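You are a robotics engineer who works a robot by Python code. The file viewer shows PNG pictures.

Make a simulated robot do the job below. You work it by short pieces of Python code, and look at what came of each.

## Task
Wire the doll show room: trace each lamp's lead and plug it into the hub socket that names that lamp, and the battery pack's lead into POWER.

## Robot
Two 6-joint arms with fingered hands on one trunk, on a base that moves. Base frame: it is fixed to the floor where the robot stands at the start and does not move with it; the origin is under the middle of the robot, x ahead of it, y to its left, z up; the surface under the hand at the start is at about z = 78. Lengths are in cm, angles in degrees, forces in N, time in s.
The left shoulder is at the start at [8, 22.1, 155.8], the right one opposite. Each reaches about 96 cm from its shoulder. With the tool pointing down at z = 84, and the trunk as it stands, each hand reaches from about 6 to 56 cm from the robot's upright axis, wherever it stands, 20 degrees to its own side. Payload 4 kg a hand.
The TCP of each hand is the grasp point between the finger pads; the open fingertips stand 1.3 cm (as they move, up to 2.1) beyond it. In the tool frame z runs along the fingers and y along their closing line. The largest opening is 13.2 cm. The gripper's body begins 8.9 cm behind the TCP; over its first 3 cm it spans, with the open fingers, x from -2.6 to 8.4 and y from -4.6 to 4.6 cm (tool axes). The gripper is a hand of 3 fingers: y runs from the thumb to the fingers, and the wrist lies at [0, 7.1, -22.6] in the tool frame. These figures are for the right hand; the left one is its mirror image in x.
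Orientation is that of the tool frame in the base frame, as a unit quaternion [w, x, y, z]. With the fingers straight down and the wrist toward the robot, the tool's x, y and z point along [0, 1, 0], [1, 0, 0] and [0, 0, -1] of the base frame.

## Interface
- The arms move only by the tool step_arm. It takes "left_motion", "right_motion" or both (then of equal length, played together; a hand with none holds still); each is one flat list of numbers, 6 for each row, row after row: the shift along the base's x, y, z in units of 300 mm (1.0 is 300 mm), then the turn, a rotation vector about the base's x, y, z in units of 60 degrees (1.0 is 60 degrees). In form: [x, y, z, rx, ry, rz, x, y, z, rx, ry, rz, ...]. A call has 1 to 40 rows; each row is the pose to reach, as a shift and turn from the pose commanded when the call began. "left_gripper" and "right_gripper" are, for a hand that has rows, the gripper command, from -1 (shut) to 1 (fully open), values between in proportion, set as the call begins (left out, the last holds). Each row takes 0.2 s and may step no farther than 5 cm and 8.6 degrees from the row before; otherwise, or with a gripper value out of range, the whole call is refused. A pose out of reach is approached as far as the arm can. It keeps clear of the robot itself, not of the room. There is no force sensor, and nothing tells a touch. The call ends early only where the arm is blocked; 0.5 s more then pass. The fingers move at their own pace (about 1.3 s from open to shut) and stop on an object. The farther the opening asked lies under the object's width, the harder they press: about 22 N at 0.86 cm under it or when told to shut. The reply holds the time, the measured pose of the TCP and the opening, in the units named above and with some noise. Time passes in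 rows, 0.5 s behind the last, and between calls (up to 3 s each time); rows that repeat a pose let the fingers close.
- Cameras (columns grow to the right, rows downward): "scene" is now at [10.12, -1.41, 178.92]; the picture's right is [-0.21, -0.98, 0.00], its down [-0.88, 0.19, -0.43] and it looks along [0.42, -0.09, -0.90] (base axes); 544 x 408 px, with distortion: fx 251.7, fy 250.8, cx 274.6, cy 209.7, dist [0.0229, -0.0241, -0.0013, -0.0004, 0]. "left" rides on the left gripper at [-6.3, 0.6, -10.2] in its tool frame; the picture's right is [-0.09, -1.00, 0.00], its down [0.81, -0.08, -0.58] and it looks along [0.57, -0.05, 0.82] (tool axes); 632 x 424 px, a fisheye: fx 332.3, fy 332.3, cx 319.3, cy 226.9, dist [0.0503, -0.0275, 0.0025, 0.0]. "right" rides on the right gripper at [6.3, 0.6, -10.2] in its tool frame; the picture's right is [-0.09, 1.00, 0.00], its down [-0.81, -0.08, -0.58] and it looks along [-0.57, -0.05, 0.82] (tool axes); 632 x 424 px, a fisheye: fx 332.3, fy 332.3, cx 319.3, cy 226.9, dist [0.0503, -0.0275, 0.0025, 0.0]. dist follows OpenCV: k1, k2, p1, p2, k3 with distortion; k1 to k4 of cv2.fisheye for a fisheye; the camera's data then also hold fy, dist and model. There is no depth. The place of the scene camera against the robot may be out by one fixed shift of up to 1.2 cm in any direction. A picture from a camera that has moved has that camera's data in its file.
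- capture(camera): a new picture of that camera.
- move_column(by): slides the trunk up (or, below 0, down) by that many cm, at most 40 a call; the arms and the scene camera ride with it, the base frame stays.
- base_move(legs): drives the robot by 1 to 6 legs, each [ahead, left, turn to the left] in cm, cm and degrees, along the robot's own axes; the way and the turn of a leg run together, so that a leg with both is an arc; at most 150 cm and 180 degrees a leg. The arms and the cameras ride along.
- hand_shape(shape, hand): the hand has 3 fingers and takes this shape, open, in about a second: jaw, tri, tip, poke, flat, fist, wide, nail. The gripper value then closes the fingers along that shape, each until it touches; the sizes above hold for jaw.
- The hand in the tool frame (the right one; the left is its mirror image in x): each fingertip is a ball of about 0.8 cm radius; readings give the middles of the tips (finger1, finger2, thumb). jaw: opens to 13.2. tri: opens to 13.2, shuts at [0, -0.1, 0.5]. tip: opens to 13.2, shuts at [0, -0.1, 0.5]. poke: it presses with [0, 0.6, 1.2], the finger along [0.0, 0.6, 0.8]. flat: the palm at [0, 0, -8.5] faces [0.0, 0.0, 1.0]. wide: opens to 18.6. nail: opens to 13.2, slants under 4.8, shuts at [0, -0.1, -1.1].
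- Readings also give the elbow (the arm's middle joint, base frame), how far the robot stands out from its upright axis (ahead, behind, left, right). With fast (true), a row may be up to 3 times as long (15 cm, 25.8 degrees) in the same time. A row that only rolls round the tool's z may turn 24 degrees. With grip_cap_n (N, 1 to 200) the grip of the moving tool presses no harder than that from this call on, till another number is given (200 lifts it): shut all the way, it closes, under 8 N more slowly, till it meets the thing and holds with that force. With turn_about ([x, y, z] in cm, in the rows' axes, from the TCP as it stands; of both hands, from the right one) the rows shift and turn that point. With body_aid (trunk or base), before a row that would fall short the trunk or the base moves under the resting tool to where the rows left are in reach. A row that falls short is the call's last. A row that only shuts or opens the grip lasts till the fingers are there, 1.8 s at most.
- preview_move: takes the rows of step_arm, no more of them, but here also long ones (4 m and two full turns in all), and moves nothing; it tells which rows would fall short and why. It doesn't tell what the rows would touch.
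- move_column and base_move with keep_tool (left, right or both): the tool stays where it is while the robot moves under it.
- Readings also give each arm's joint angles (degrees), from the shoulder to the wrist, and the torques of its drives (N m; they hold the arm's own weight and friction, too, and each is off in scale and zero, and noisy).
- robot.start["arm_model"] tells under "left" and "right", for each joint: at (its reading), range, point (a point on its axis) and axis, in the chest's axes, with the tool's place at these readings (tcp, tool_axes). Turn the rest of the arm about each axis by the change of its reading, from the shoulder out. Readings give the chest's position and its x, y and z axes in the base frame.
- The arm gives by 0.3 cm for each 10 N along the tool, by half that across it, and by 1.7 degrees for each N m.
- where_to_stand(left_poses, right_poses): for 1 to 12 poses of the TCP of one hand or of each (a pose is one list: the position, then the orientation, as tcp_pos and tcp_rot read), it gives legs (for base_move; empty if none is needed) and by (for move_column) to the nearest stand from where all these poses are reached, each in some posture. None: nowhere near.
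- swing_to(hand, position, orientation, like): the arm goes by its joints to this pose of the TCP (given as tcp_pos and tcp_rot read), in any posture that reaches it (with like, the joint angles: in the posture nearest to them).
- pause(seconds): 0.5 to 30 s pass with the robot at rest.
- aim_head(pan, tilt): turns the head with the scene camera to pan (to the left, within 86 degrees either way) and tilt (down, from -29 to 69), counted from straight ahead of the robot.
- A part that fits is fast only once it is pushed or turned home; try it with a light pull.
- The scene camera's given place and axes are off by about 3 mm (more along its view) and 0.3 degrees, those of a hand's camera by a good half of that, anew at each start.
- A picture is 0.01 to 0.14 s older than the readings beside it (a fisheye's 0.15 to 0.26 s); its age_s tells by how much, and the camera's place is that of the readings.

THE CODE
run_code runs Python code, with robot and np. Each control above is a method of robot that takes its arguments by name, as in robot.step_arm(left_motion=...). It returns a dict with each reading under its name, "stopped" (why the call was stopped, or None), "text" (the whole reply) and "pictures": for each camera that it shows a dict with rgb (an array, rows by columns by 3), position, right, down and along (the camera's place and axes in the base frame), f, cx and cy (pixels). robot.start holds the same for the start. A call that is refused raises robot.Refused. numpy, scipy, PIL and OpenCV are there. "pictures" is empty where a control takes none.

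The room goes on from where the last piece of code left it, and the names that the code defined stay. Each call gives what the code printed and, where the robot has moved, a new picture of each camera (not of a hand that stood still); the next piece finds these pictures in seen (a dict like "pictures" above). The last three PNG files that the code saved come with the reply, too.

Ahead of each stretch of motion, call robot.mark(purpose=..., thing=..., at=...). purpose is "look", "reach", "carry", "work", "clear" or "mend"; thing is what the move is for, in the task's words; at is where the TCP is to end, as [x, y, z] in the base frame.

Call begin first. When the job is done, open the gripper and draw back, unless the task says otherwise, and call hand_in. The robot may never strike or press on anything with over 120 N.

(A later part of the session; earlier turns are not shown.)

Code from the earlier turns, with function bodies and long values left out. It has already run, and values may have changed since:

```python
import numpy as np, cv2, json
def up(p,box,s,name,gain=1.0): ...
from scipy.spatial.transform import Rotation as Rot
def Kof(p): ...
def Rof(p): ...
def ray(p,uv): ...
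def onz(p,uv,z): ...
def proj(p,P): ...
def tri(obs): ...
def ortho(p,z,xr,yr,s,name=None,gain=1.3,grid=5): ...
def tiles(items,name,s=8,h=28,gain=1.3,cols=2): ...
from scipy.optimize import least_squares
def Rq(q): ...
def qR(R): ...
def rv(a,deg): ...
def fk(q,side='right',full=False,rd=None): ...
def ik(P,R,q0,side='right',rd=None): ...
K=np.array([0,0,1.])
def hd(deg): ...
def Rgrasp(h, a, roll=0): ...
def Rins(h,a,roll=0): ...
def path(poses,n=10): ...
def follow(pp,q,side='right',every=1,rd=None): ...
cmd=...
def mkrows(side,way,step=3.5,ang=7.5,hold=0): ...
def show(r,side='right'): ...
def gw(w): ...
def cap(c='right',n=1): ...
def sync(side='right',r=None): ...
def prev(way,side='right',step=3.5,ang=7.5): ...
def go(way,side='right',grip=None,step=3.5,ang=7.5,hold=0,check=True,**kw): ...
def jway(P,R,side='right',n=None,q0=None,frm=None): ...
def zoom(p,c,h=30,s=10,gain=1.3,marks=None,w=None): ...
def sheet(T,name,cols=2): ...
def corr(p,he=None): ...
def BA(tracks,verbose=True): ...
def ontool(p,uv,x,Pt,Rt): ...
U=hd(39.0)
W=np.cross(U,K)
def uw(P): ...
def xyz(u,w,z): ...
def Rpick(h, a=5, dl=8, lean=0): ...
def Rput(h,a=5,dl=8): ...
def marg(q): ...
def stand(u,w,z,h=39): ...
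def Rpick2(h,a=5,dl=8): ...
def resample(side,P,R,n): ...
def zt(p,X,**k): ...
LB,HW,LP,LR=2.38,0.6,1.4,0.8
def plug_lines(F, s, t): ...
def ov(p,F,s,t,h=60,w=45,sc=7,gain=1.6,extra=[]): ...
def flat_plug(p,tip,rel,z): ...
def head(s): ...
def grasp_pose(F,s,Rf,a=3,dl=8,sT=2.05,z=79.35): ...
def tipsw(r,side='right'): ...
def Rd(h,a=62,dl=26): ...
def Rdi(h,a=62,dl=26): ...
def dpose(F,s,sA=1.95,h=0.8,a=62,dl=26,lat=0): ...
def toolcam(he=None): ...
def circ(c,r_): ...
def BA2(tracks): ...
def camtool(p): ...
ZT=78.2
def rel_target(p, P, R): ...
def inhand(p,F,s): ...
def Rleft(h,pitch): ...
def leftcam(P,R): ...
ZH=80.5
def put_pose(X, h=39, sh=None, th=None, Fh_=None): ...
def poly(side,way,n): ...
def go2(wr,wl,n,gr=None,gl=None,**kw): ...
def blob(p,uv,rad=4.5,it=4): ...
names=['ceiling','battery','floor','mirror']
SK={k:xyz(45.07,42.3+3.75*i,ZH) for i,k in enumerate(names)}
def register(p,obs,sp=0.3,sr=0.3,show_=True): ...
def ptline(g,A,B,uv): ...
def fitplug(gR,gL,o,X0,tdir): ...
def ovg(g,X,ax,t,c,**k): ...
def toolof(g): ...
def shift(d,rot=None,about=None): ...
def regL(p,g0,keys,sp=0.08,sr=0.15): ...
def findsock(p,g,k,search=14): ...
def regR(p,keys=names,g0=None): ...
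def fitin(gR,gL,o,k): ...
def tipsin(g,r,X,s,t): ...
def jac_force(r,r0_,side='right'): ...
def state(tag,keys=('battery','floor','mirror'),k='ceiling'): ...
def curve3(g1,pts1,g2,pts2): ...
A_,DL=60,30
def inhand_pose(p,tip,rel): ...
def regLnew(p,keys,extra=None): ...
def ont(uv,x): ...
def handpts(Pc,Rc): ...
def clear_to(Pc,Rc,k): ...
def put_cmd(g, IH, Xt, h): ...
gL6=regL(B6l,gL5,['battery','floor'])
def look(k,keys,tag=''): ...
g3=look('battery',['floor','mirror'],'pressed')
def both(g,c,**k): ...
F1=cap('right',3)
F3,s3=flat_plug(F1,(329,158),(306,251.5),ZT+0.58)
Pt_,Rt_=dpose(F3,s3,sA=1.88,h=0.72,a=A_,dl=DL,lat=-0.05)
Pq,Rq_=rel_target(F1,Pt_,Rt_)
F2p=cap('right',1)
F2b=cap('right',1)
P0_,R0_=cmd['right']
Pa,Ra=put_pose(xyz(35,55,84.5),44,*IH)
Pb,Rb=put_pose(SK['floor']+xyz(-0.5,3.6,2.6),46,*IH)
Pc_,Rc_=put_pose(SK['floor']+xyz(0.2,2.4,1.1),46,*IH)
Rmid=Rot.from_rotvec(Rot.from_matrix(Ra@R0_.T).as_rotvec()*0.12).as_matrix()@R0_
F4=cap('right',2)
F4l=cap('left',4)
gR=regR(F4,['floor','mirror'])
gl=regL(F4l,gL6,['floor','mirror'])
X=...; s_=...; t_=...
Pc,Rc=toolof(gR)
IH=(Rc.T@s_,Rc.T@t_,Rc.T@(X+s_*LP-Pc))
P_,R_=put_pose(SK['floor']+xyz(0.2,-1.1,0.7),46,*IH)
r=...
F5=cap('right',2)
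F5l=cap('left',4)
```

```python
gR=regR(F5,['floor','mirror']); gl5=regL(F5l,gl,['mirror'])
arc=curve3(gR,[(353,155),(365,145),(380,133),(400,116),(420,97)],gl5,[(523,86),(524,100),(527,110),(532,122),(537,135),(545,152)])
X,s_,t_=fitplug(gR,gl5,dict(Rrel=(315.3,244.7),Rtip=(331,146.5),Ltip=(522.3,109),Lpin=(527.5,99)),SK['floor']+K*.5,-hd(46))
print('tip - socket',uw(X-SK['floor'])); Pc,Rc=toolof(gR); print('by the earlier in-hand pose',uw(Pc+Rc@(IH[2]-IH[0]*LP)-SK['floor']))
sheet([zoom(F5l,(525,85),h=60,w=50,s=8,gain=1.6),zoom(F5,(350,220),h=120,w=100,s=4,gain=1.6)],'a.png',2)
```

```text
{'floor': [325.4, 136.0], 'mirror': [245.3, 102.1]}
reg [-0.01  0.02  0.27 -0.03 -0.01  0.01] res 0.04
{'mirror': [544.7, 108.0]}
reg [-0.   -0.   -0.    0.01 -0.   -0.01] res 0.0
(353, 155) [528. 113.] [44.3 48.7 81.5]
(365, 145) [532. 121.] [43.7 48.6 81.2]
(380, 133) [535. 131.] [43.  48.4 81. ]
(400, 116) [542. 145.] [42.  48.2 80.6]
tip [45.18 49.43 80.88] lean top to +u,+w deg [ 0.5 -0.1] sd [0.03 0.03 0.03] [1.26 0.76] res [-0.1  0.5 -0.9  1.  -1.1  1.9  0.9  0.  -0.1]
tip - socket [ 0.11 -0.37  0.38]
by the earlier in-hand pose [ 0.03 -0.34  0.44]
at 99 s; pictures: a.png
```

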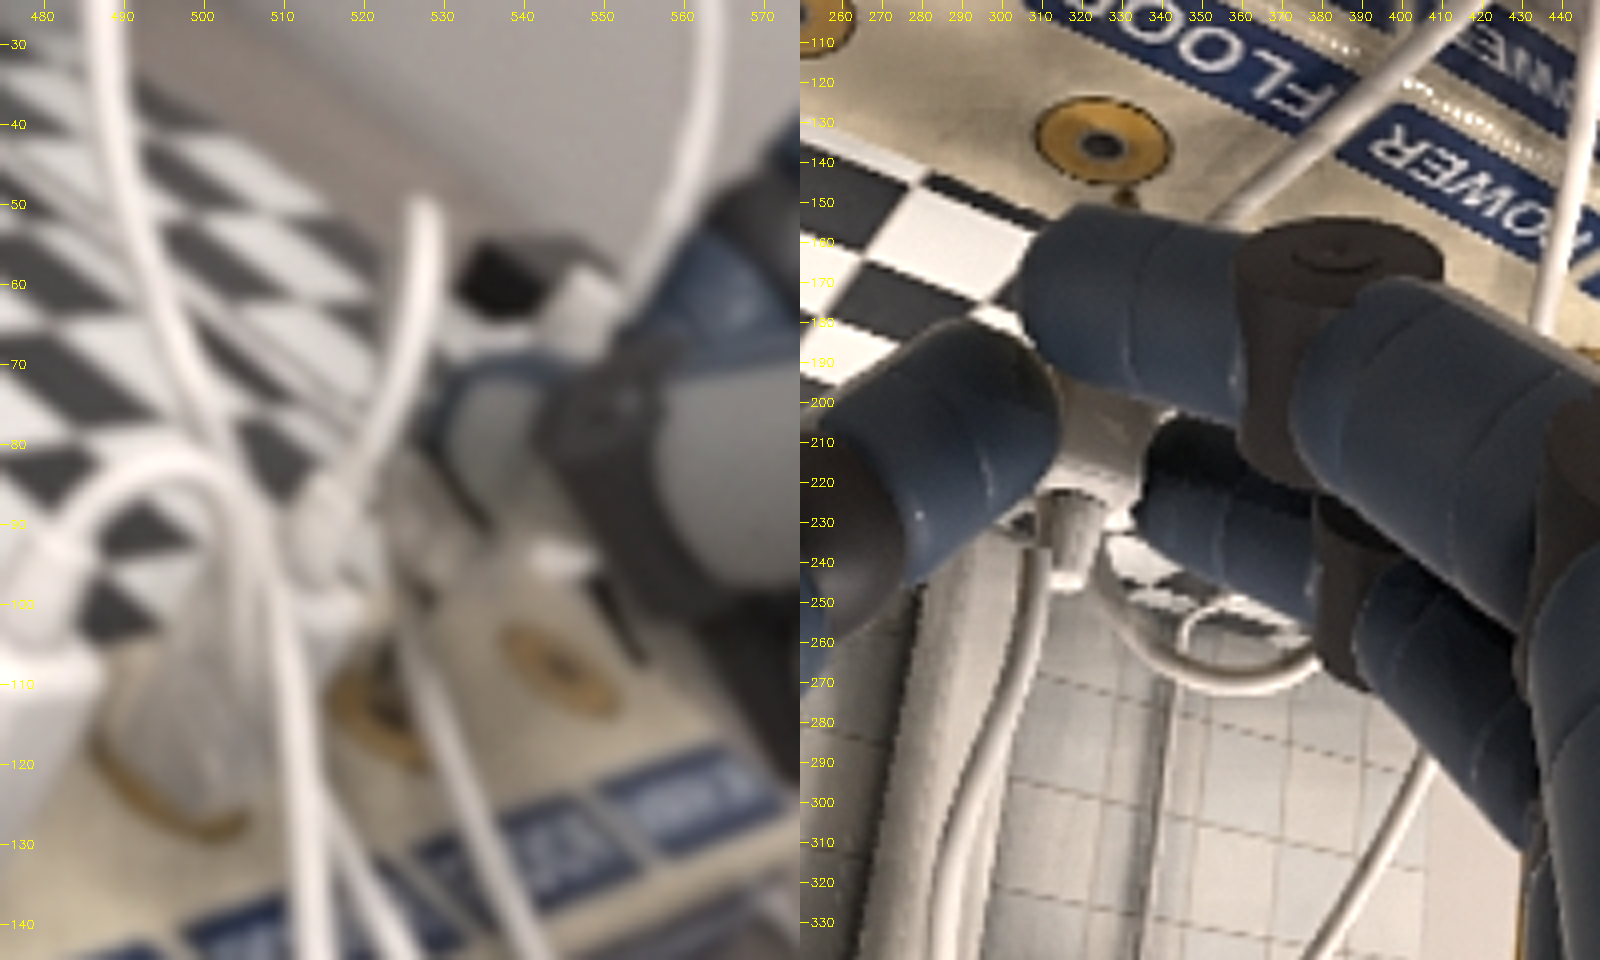

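```python
r=go([shift(xyz(-0.07,0.36,-0.08))])
F6=cap('right',2); F6l=cap('left',4)
gR=regR(F6,['floor','mirror']); Pc,Rc=toolof(gR); print('tip - socket',uw(Pc+Rc@(IH[2]-IH[0]*LP)-SK['floor']))
sheet([zoom(F6,(335,150),h=45,w=45,s=10,gain=1.8),zoom(F6l,(528,105),h=30,w=30,s=15,gain=1.6)],'a.png',2)
```

```text
t 100.0 stopped None tcp [ 65.95 -11.58  84.3 ] err [ 0.04 -0.11 -0.01] rot err [-0.08  0.12 -0.19] w 0.48
 tips [[1.15, 0.46, 0.39], [-1.2, 1.26, 0.57], [0.0, -0.97, 0.25]] q [-9.7, 2.7, 0.0, 87.9, -45.8, -49.8, -86.1] tq [-0.8, 10.16, 0.08, 8.77, -0.4, 0.47, 0.01] chest [6.14, -37.15, 142.93]
{'floor': [336.1, 142.5], 'mirror': [257.8, 108.8]}
reg [-0.11  0.08  0.17 -0.03 -0.04 -0.  ] res 0.03
tip - socket [-0.02  0.24  0.4 ]
at 100 s; pictures: scene, a.png
```

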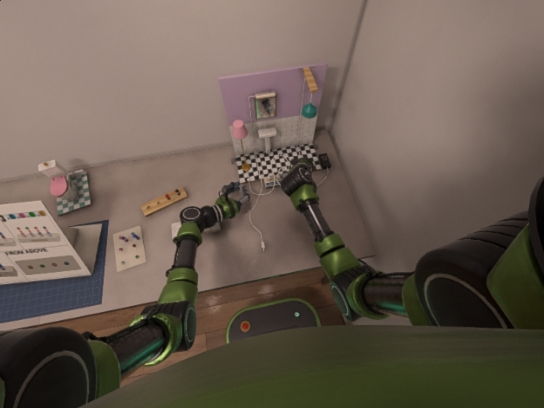

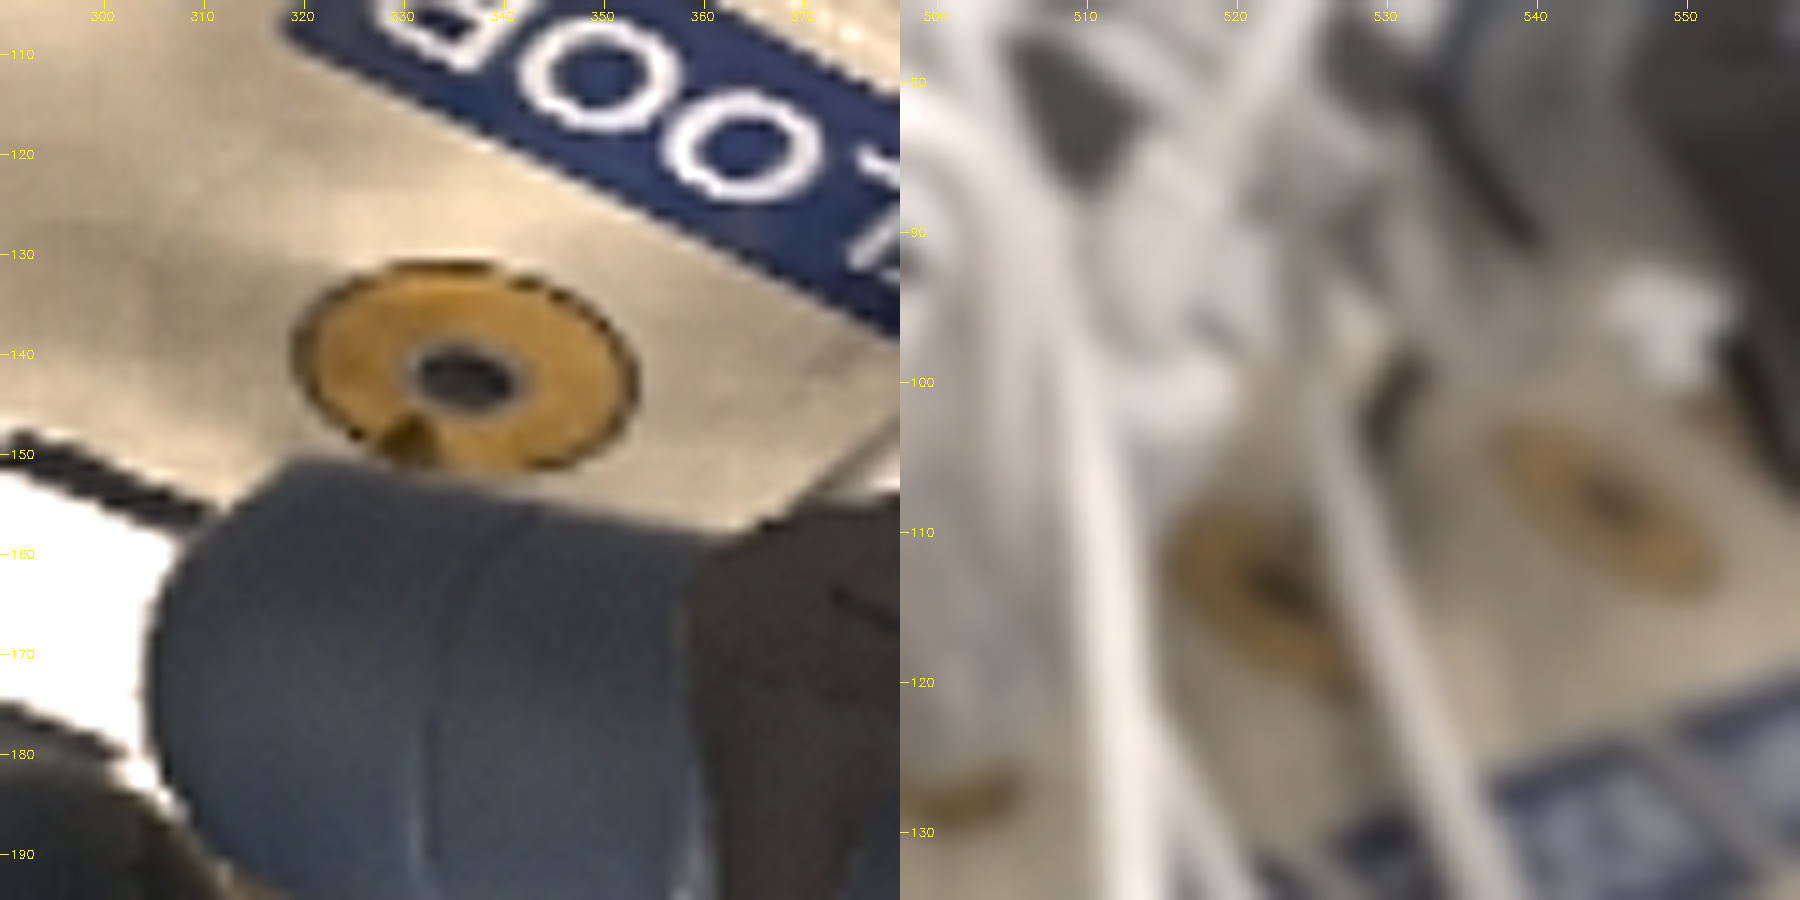

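```python
r=go([shift(xyz(0.02,-0.2,-0.2))])
F7=cap('right',2); F7l=cap('left',4)
gR=regR(F7,['mirror','floor']); Pc,Rc=toolof(gR); print('tip - socket',uw(Pc+Rc@(IH[2]-IH[0]*LP)-SK['floor']))
sheet([zoom(F7,(335,150),h=45,w=45,s=10,gain=1.8),zoom(F7l,(528,105),h=30,w=30,s=15,gain=1.6)],'a.png',2)
```

```text
t 100.6 stopped None tcp [ 65.91 -11.46  84.11] err [ 0.11 -0.16 -0.  ] rot err [-0.08  0.12 -0.19] w 0.48
 tips [[1.15, 0.46, 0.39], [-1.2, 1.26, 0.57], [0.0, -0.97, 0.25]] q [-9.9, 2.7, 0.0, 87.5, -46.2, -49.7, -85.6] tq [-1.28, 11.4, 0.44, 8.93, -0.54, 0.43, 0.08] chest [6.14, -37.14, 142.93]
{'mirror': [256.5, 111.1], 'floor': [333.7, 145.5]}
reg [-0.24  0.08 -0.24  0.11  0.11 -0.41] res 0.26
tip - socket [-0.2   0.23  0.34]
at 101 s; pictures: scene, a.png
```

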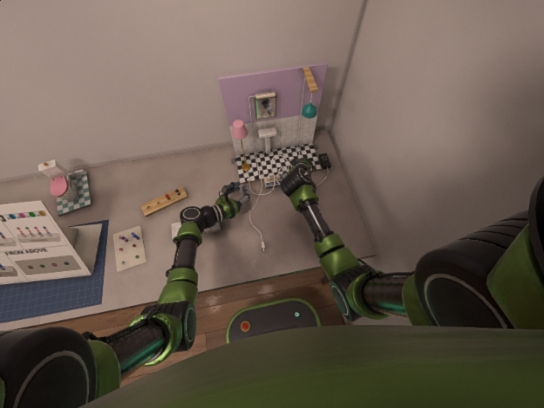

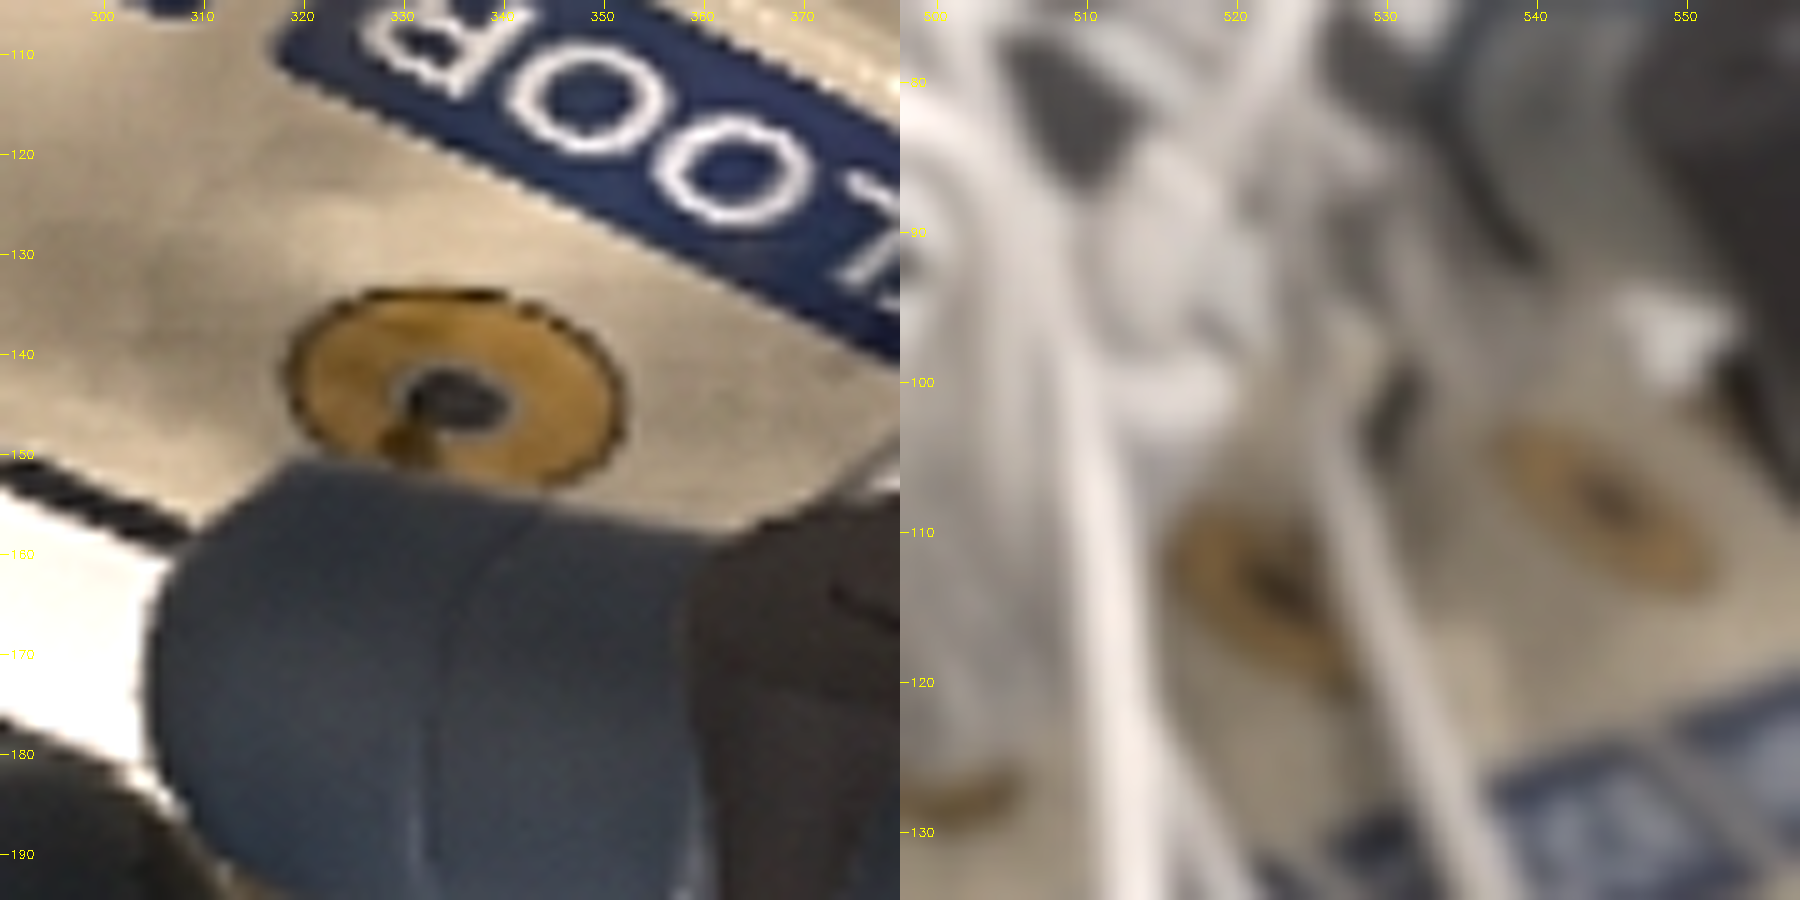

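```python
def regLK(p,gref,show_=True):
    a=cv2.cvtColor(gref['rgb'],cv2.COLOR_RGB2GRAY); b=cv2.cvtColor(p['rgb'],cv2.COLOR_RGB2GRAY)
    b=np.clip(b.astype(float)*a[20:150,200:400].mean()/b[20:150,200:400].mean(),0,255).astype(np.uint8)
    m=np.zeros_like(a); poly_=proj(gref,[xyz(u,w,ZH) for u,w in[(42.4,40.6),(42.4,48),(42.4,55.2),(46,55.2),(46,48),(46,40.6)]]); cv2.fillPoly(m,[poly_.astype(np.int32)],255); m[146:,:]=0
    f=cv2.goodFeaturesToTrack(a,80,0.05,4,mask=m).reshape(-1,2); P=onz(gref,f,ZH)
    g=corr(p); init=proj(g,P).astype(np.float32)
    n,ok,err=cv2.calcOpticalFlowPyrLK(a,b,f,init.copy(),winSize=(15,15),maxLevel=2,flags=cv2.OPTFLOW_USE_INITIAL_FLOW)
    ok=(ok.ravel()==1)&(n[:,1]<148)
    s=least_squares(lambda x:np.r_[((proj(corr(g,x),P[ok])-n[ok])/0.5).ravel(),x[:3]/0.25,x[3:]/0.2],np.zeros(6),loss='cauchy')
    g=corr(g,s.x); e=np.linalg.norm(proj(g,P[ok])-n[ok],axis=1)
    if show_: print('LK',ok.sum(),'inliers',(e<0.7).sum(),s.x)
    return g
gF6=regR(F6,['floor','mirror'])
def tipnow(g,k): Pc,Rc=toolof(g); d=uw(Pc+Rc@(IH[2]-IH[0]*LP)-SK[k]); print('tip - socket',d,'socket px',proj(g,SK[k])); return d
d=tipnow(regLK(F7,gF6),'floor')
r=go([shift(xyz(-d[0],-d[1]*0.9,-0.1))])
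F8=cap('right',2); F8l=cap('left',4); g8=regLK(F8,gF6); d=tipnow(g8,'floor')
sheet([zoom(F8,(335,150),h=45,w=45,s=10,gain=1.8),zoom(F8l,(528,105),h=30,w=30,s=15,gain=1.6)],'a.png',2)
```

```text
{'floor': [336.1, 142.5], 'mirror': [257.8, 108.8]}
reg [-0.11  0.08  0.17 -0.03 -0.04 -0.  ] res 0.03
LK 72 inliers 70 [-0.26  0.04 -0.1   0.03 -0.1   0.04]
tip - socket [-0.06  0.23  0.28] socket px [335.21 144.8 ]
t 101.2 stopped None tcp [ 65.79 -11.22  83.98] err [ 0.07 -0.12 -0.03] rot err [-0.08  0.12 -0.19] w 0.48
 tips [[1.15, 0.46, 0.39], [-1.2, 1.26, 0.57], [0.0, -0.97, 0.25]] q [-10.2, 2.9, 0.0, 87.2, -46.5, -49.8, -85.1] tq [-0.78, 11.29, 0.1, 8.44, -0.49, 0.29, 0.15] chest [6.14, -37.13, 142.93]
LK 70 inliers 66 [-0.13 -0.09 -0.13  0.02 -0.01  0.02]
tip - socket [-0.05  0.1   0.14] socket px [332.41 145.93]
at 101 s; pictures: scene, a.png
```

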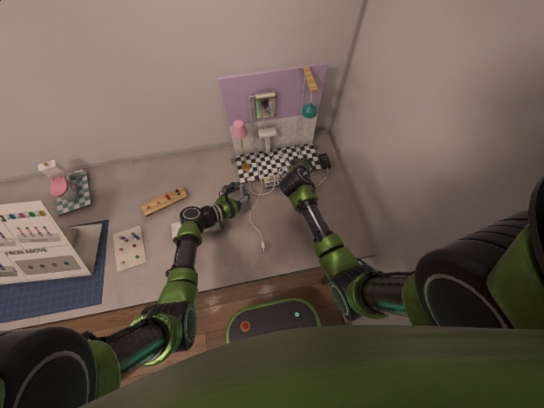

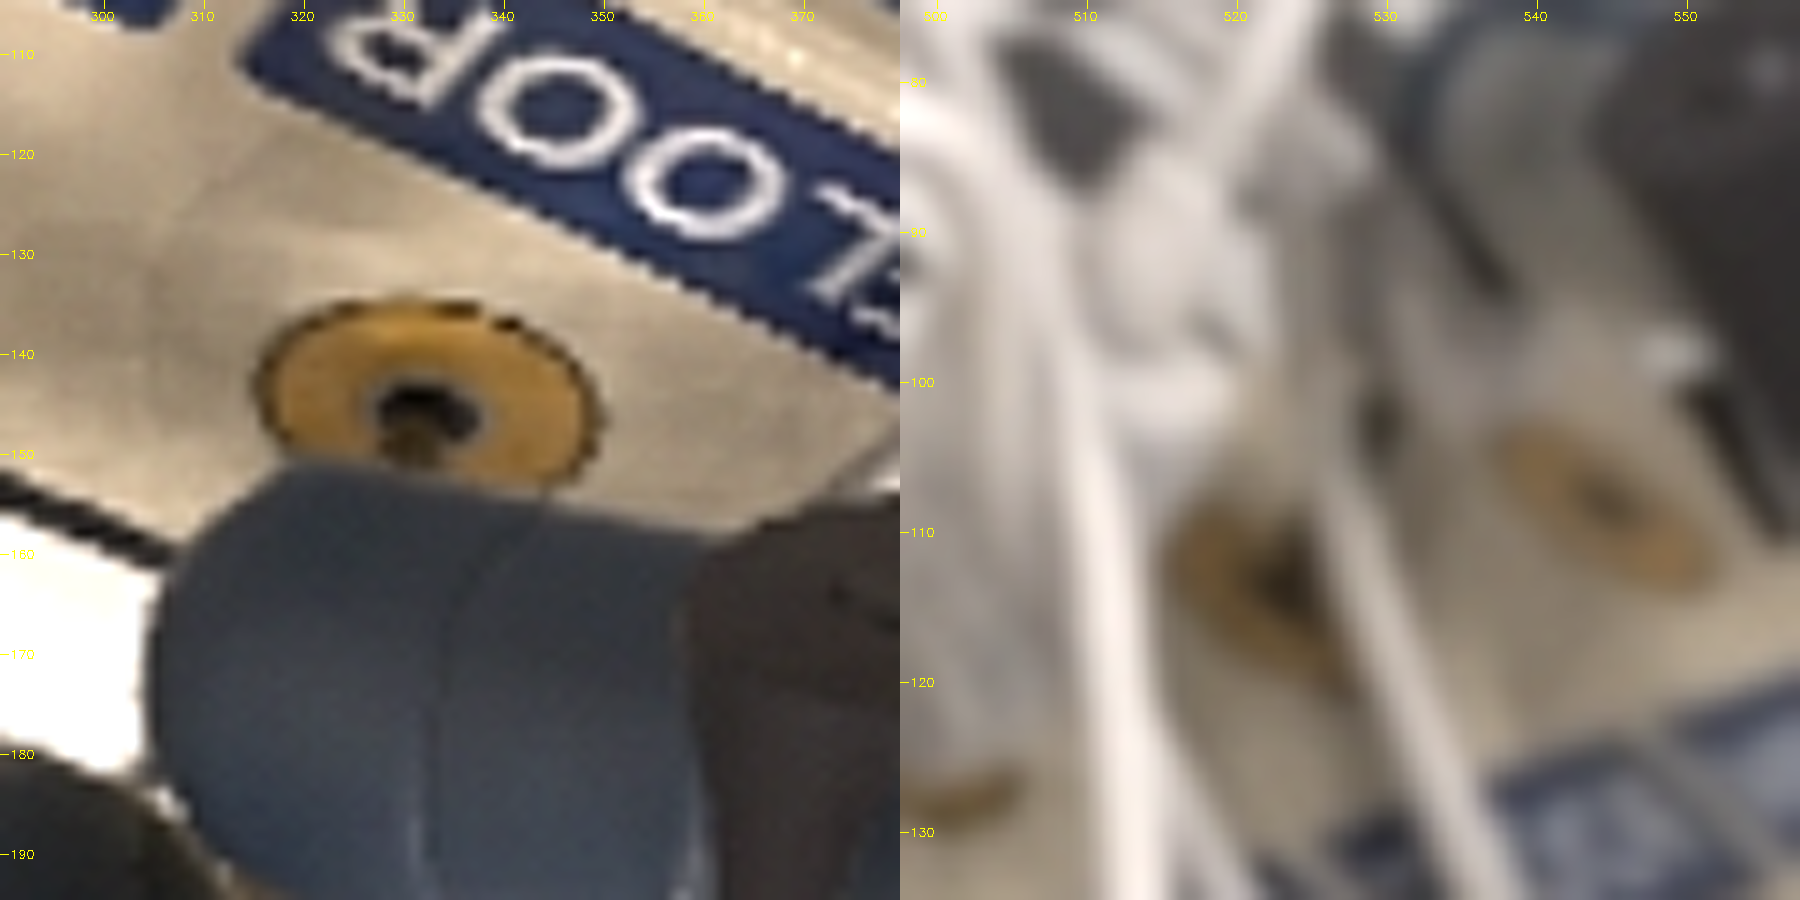

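```python
T0=[-0.7,10.9,0,8.6,-0.48,0.4,0.07]
robot.mark(purpose='work',thing="floor lamp's plug into FLOOR",at=list(map(float,cmd['right'][0]-K*1.55)))
lat=xyz(0.03,-0.07,0)
r=go([shift(lat-K*0.08),shift(lat-K*0.85)+(0.2,)])
F9=cap('right',1); g9=regLK(F9,gF6); tipnow(g9,'floor'); print('force',uw(jac_force(r,T0))); F9l=cap('left',3)
sheet([zoom(g9,(322,200),h=70,w=70,s=6,gain=1.8),zoom(F9l,(530,100),h=35,w=35,s=12,gain=1.6)],'a.png',2)
```

```text
t 102.7 stopped None tcp [ 65.85 -11.23  83.35] err [ 0.15 -0.2   0.19] rot err [-0.08  0.12 -0.19] w 0.37
 tips [[1.2, 0.15, 0.17], [-1.2, 1.26, 0.57], [0.07, -0.91, 0.24]] q [-10.3, 3.2, 0.0, 85.5, -47.4, -48.9, -83.7] tq [-0.54, 9.28, -0.36, 8.47, -0.13, 0.25, 0.02] chest [6.13, -37.25, 142.76]
LK 63 inliers 52 [-0.23 -0.04 -0.06  0.    0.01 -0.04]
tip - socket [ 0.04 -0.09 -0.67] socket px [327.24 158.28]
force [-2.65 -0.73  0.43]
at 103 s; pictures: scene, right, a.png
```

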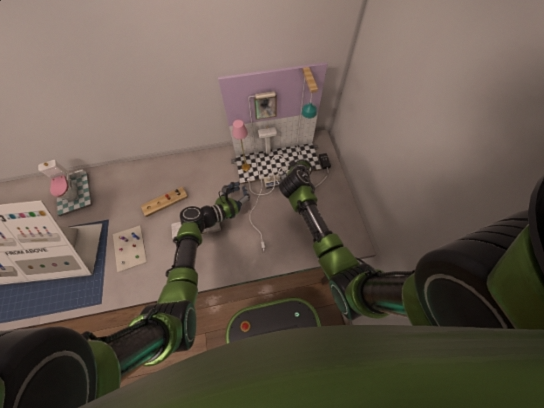

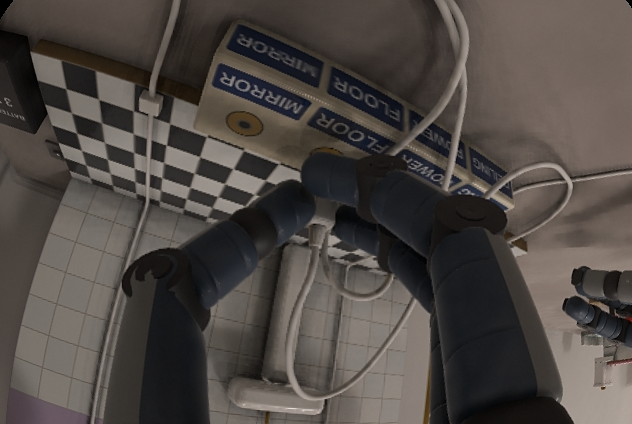

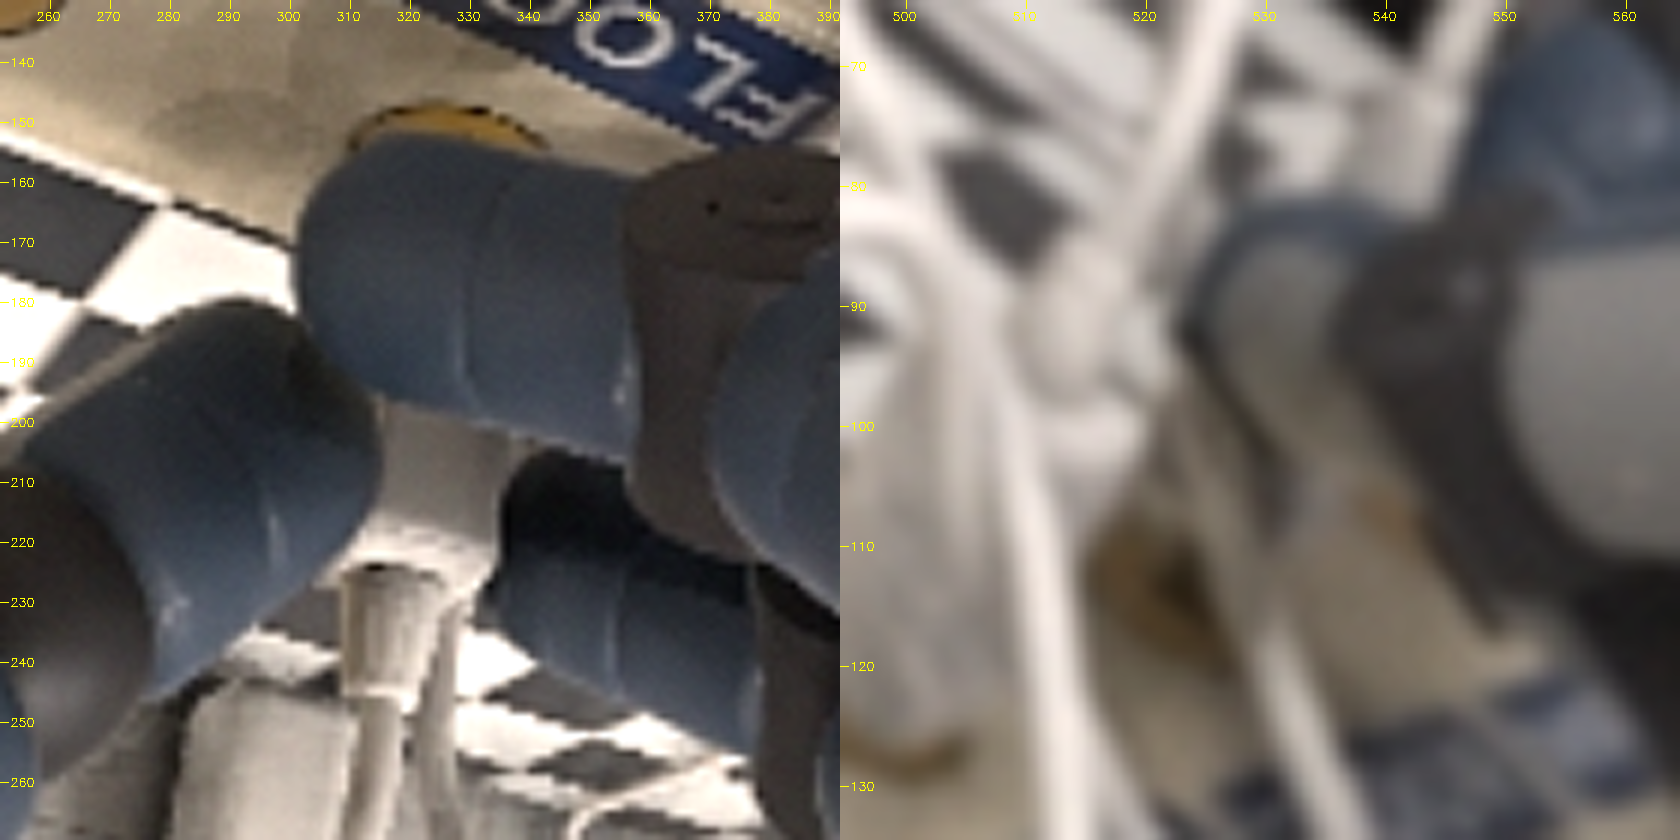

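```python
r=go([shift(xyz(0,0.12,-0.2)),shift(xyz(-0.03,0.15,-1.62))+(0.2,)],hold=1)
F10=cap('right',1); g10=regLK(F10,gF6); tipnow(g10,'floor'); print('force',uw(jac_force(r,T0))); F10l=cap('left',3)
sheet([zoom(g10,(322,200),h=70,w=70,s=6,gain=1.8),zoom(F10l,(530,100),h=35,w=35,s=12,gain=1.6)],'a.png',2)
```

```text
t 105.1 stopped None tcp [ 65.9  -11.26  82.22] err [ 0.13 -0.09  0.68] rot err [ 0.47 -0.2  -0.2 ] w 0.32
 tips [[1.2, 0.15, 0.17], [-1.2, 1.26, 0.57], [0.05, -0.8, 0.2]] q [-10.0, 3.4, 0.0, 83.2, -48.8, -47.1, -81.5] tq [-2.17, 5.43, 0.25, 1.99, 0.37, -0.55, -0.34] chest [5.95, -37.28, 142.84]
LK 51 inliers 36 [-0.25 -0.05  0.05  0.03 -0.   -0.01]
tip - socket [ 0.08  0.   -1.63] socket px [326.61 177.86]
force [  3.21  -1.65 -14.74]
at 105 s; pictures: scene, right, a.png
```

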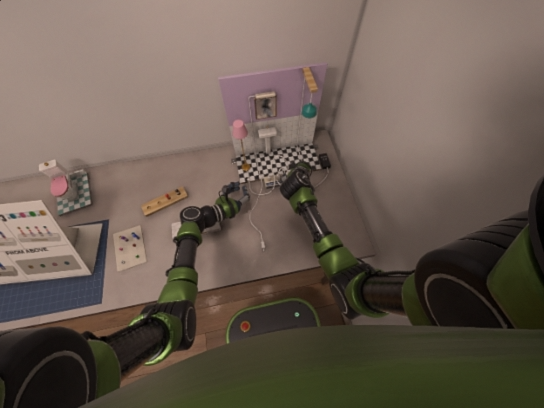

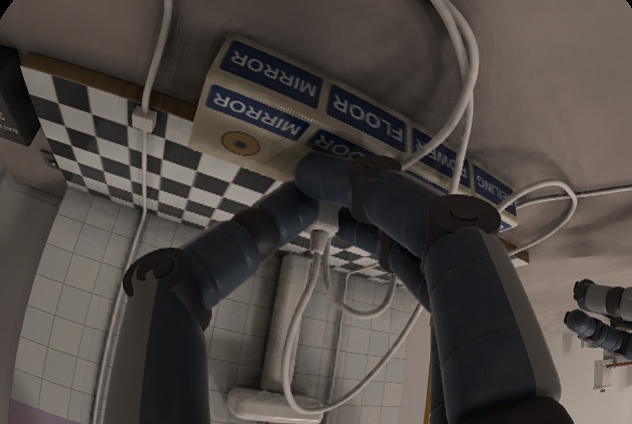

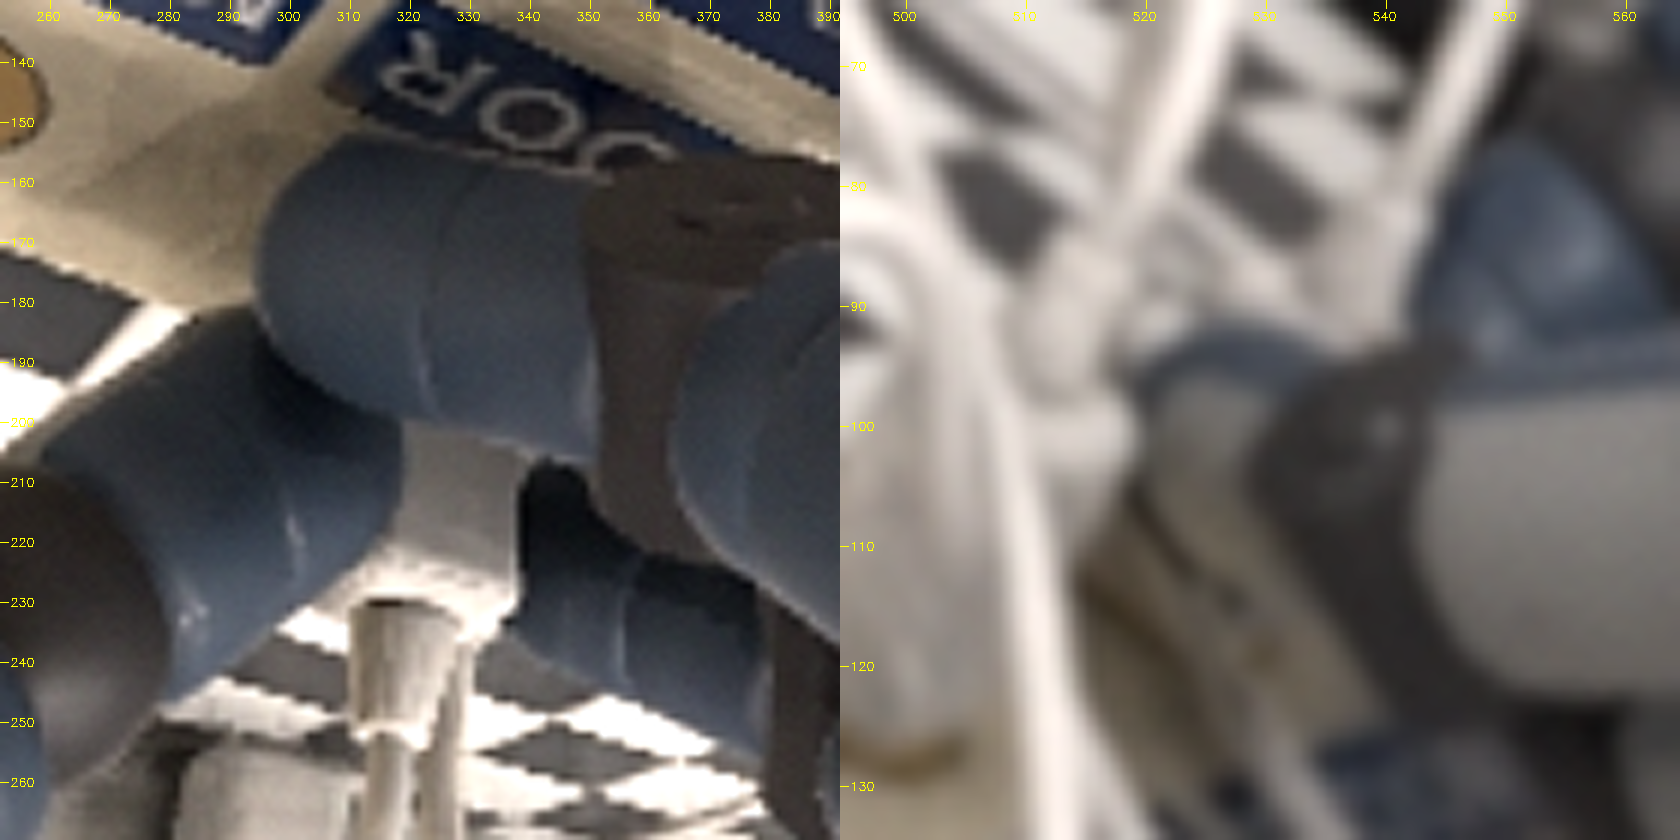

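```python
g10b=regR(F10,['mirror']) if False else g10
gl=dict(gl5); gl['rgb']=F10l['rgb']
print('floor'); X,s_,t_=fitin(g10,gl,dict(Rrel=(317,251.7),Lrel=(540,82)),'floor'); tipsin(g10,r,X,s_,t_)
print('battery pressed'); gb=dict(gL6); fitin(g3,gb,dict(Rrel=(320.5,246.5),Lrel=(516,86)),'battery')
print('battery now',proj(gl,SK['battery']+K*(LB+LR)),'ceiling now',proj(gl,SK['ceiling']+K*(LB+LR)),'floor',proj(gl,SK['floor']+K*(LB+LR)))
sheet([zoom(F10l,(510,95),h=30,w=45,s=15,gain=1.3,marks=[proj(gl,SK[k]+K*(LB+LR)) for k in names[:3]])],'a.png',1)
```

```text
floor
depth 1.41 lean [ 1.2 -1.9] res [ 0.  -0.1  0.2 -0.3  0.3 -0.4]
tips B,A,T (s,t,lat) [[1.01, 1.73, 1.1], [1.79, 0.51, -1.15], [1.77, 0.46, 1.29]] B above hub 0.27
battery pressed
depth 1.42 lean [-1.6 -1.3] res [-0.4  0.6 -0.4  1.6 -0.3 -0.3]
battery now [515.33  86.24] ceiling now [481.35  92.42] floor [541.64  81.98]
at 105 s; pictures: a.png
```

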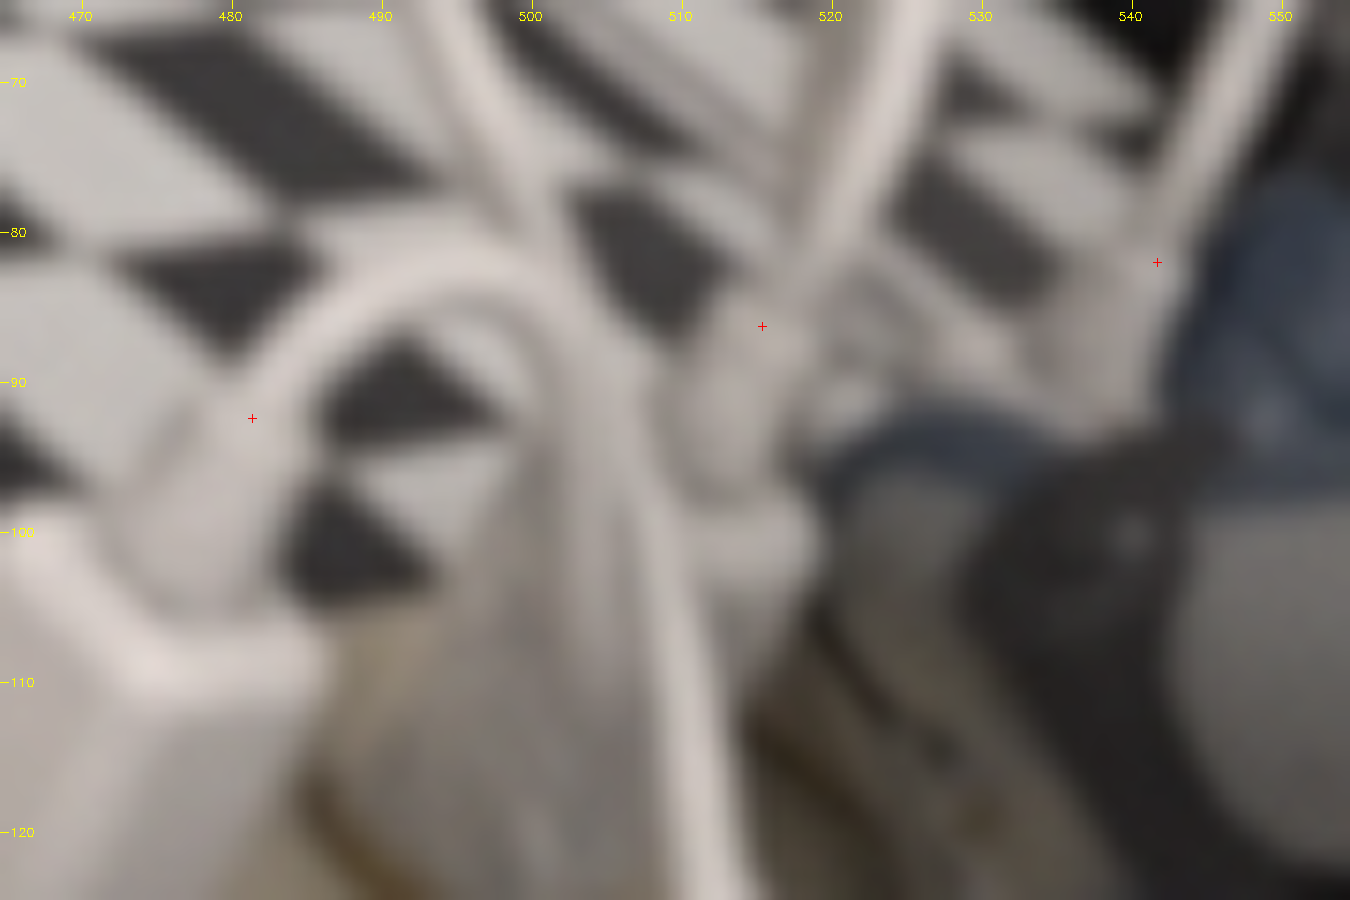

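```python
r=go([shift(K*0.95)],step=0.32)
F11=cap('right',1); g11=regLK(F11,gF6); d=tipnow(g11,'floor'); print('force',uw(jac_force(r,T0))); F11l=cap('left',2)
sheet([zoom(g,(322,210),h=50,w=45,s=6,gain=1.8) for g in(g10,g11)]+[zoom(p,(530,100),h=30,w=27,s=10,gain=1.5) for p in(F10l,F11l)],'a.png',2)
if d[2]<-1.35:
    P0_,R0_=cmd['right']; bk=-hd(46)
    robot.mark(purpose='clear',thing="floor lamp's plug",at=list(map(float,P0_+bk*7+K*5)))
    r=go([(P0_-K*0.1,R0_),(P0_-K*0.1,R0_),(P0_+bk*1.8+K*1.0,R0_,1.1),(P0_+bk*6.5+K*5+W*1,R0_,2.2)],grip=gw(2.0))
    H2=cap('right',3); H2l=cap('left',4); H2s=cap('scene',3)
    sheet([zoom(H2l,(520,100),h=100,w=100,s=6,gain=1.5)],'b.png',1)
    up(H2,(0,0,632,424),2.2,'c.png',1.6)
```

```text
t 106.3 stopped None tcp [ 65.91 -11.3   82.35] err [ 0.14 -0.13 -0.14] rot err [ 0.03  0.35 -0.12] w 0.16
 tips [[1.19, 0.09, 0.3], [-1.2, 1.26, 0.57], [0.02, -0.85, 0.33]] q [-10.1, 3.2, 0.0, 84.2, -48.1, -48.0, -82.6] tq [-1.35, 11.49, 0.06, 9.34, -0.41, 0.57, 0.12] chest [6.11, -37.21, 142.88]
LK 51 inliers 37 [-0.15 -0.04 -0.04  0.01 -0.02  0.03]
tip - socket [-0.    0.03 -1.47] socket px [326.89 175.6 ]
force [-1.17 -0.95  2.03]
t 108.3 stopped None tcp [ 61.72 -16.8   87.43] err [-0.16 -0.18 -0.06] rot err [ 0.01  0.19 -0.16] w 2.02
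 tips [[1.19, 1.9, 0.49], [-1.24, 1.85, 0.45], [0.01, -2.01, 0.42]] q [-9.2, -7.7, 0.0, 104.2, -42.3, -53.8, -91.8] tq [-0.09, 5.94, -0.35, 8.29, -0.5, 0.53, 0.13] chest [6.06, -37.23, 142.89]
at 108 s; pictures: scene, right, a.png, b.png, c.png
```

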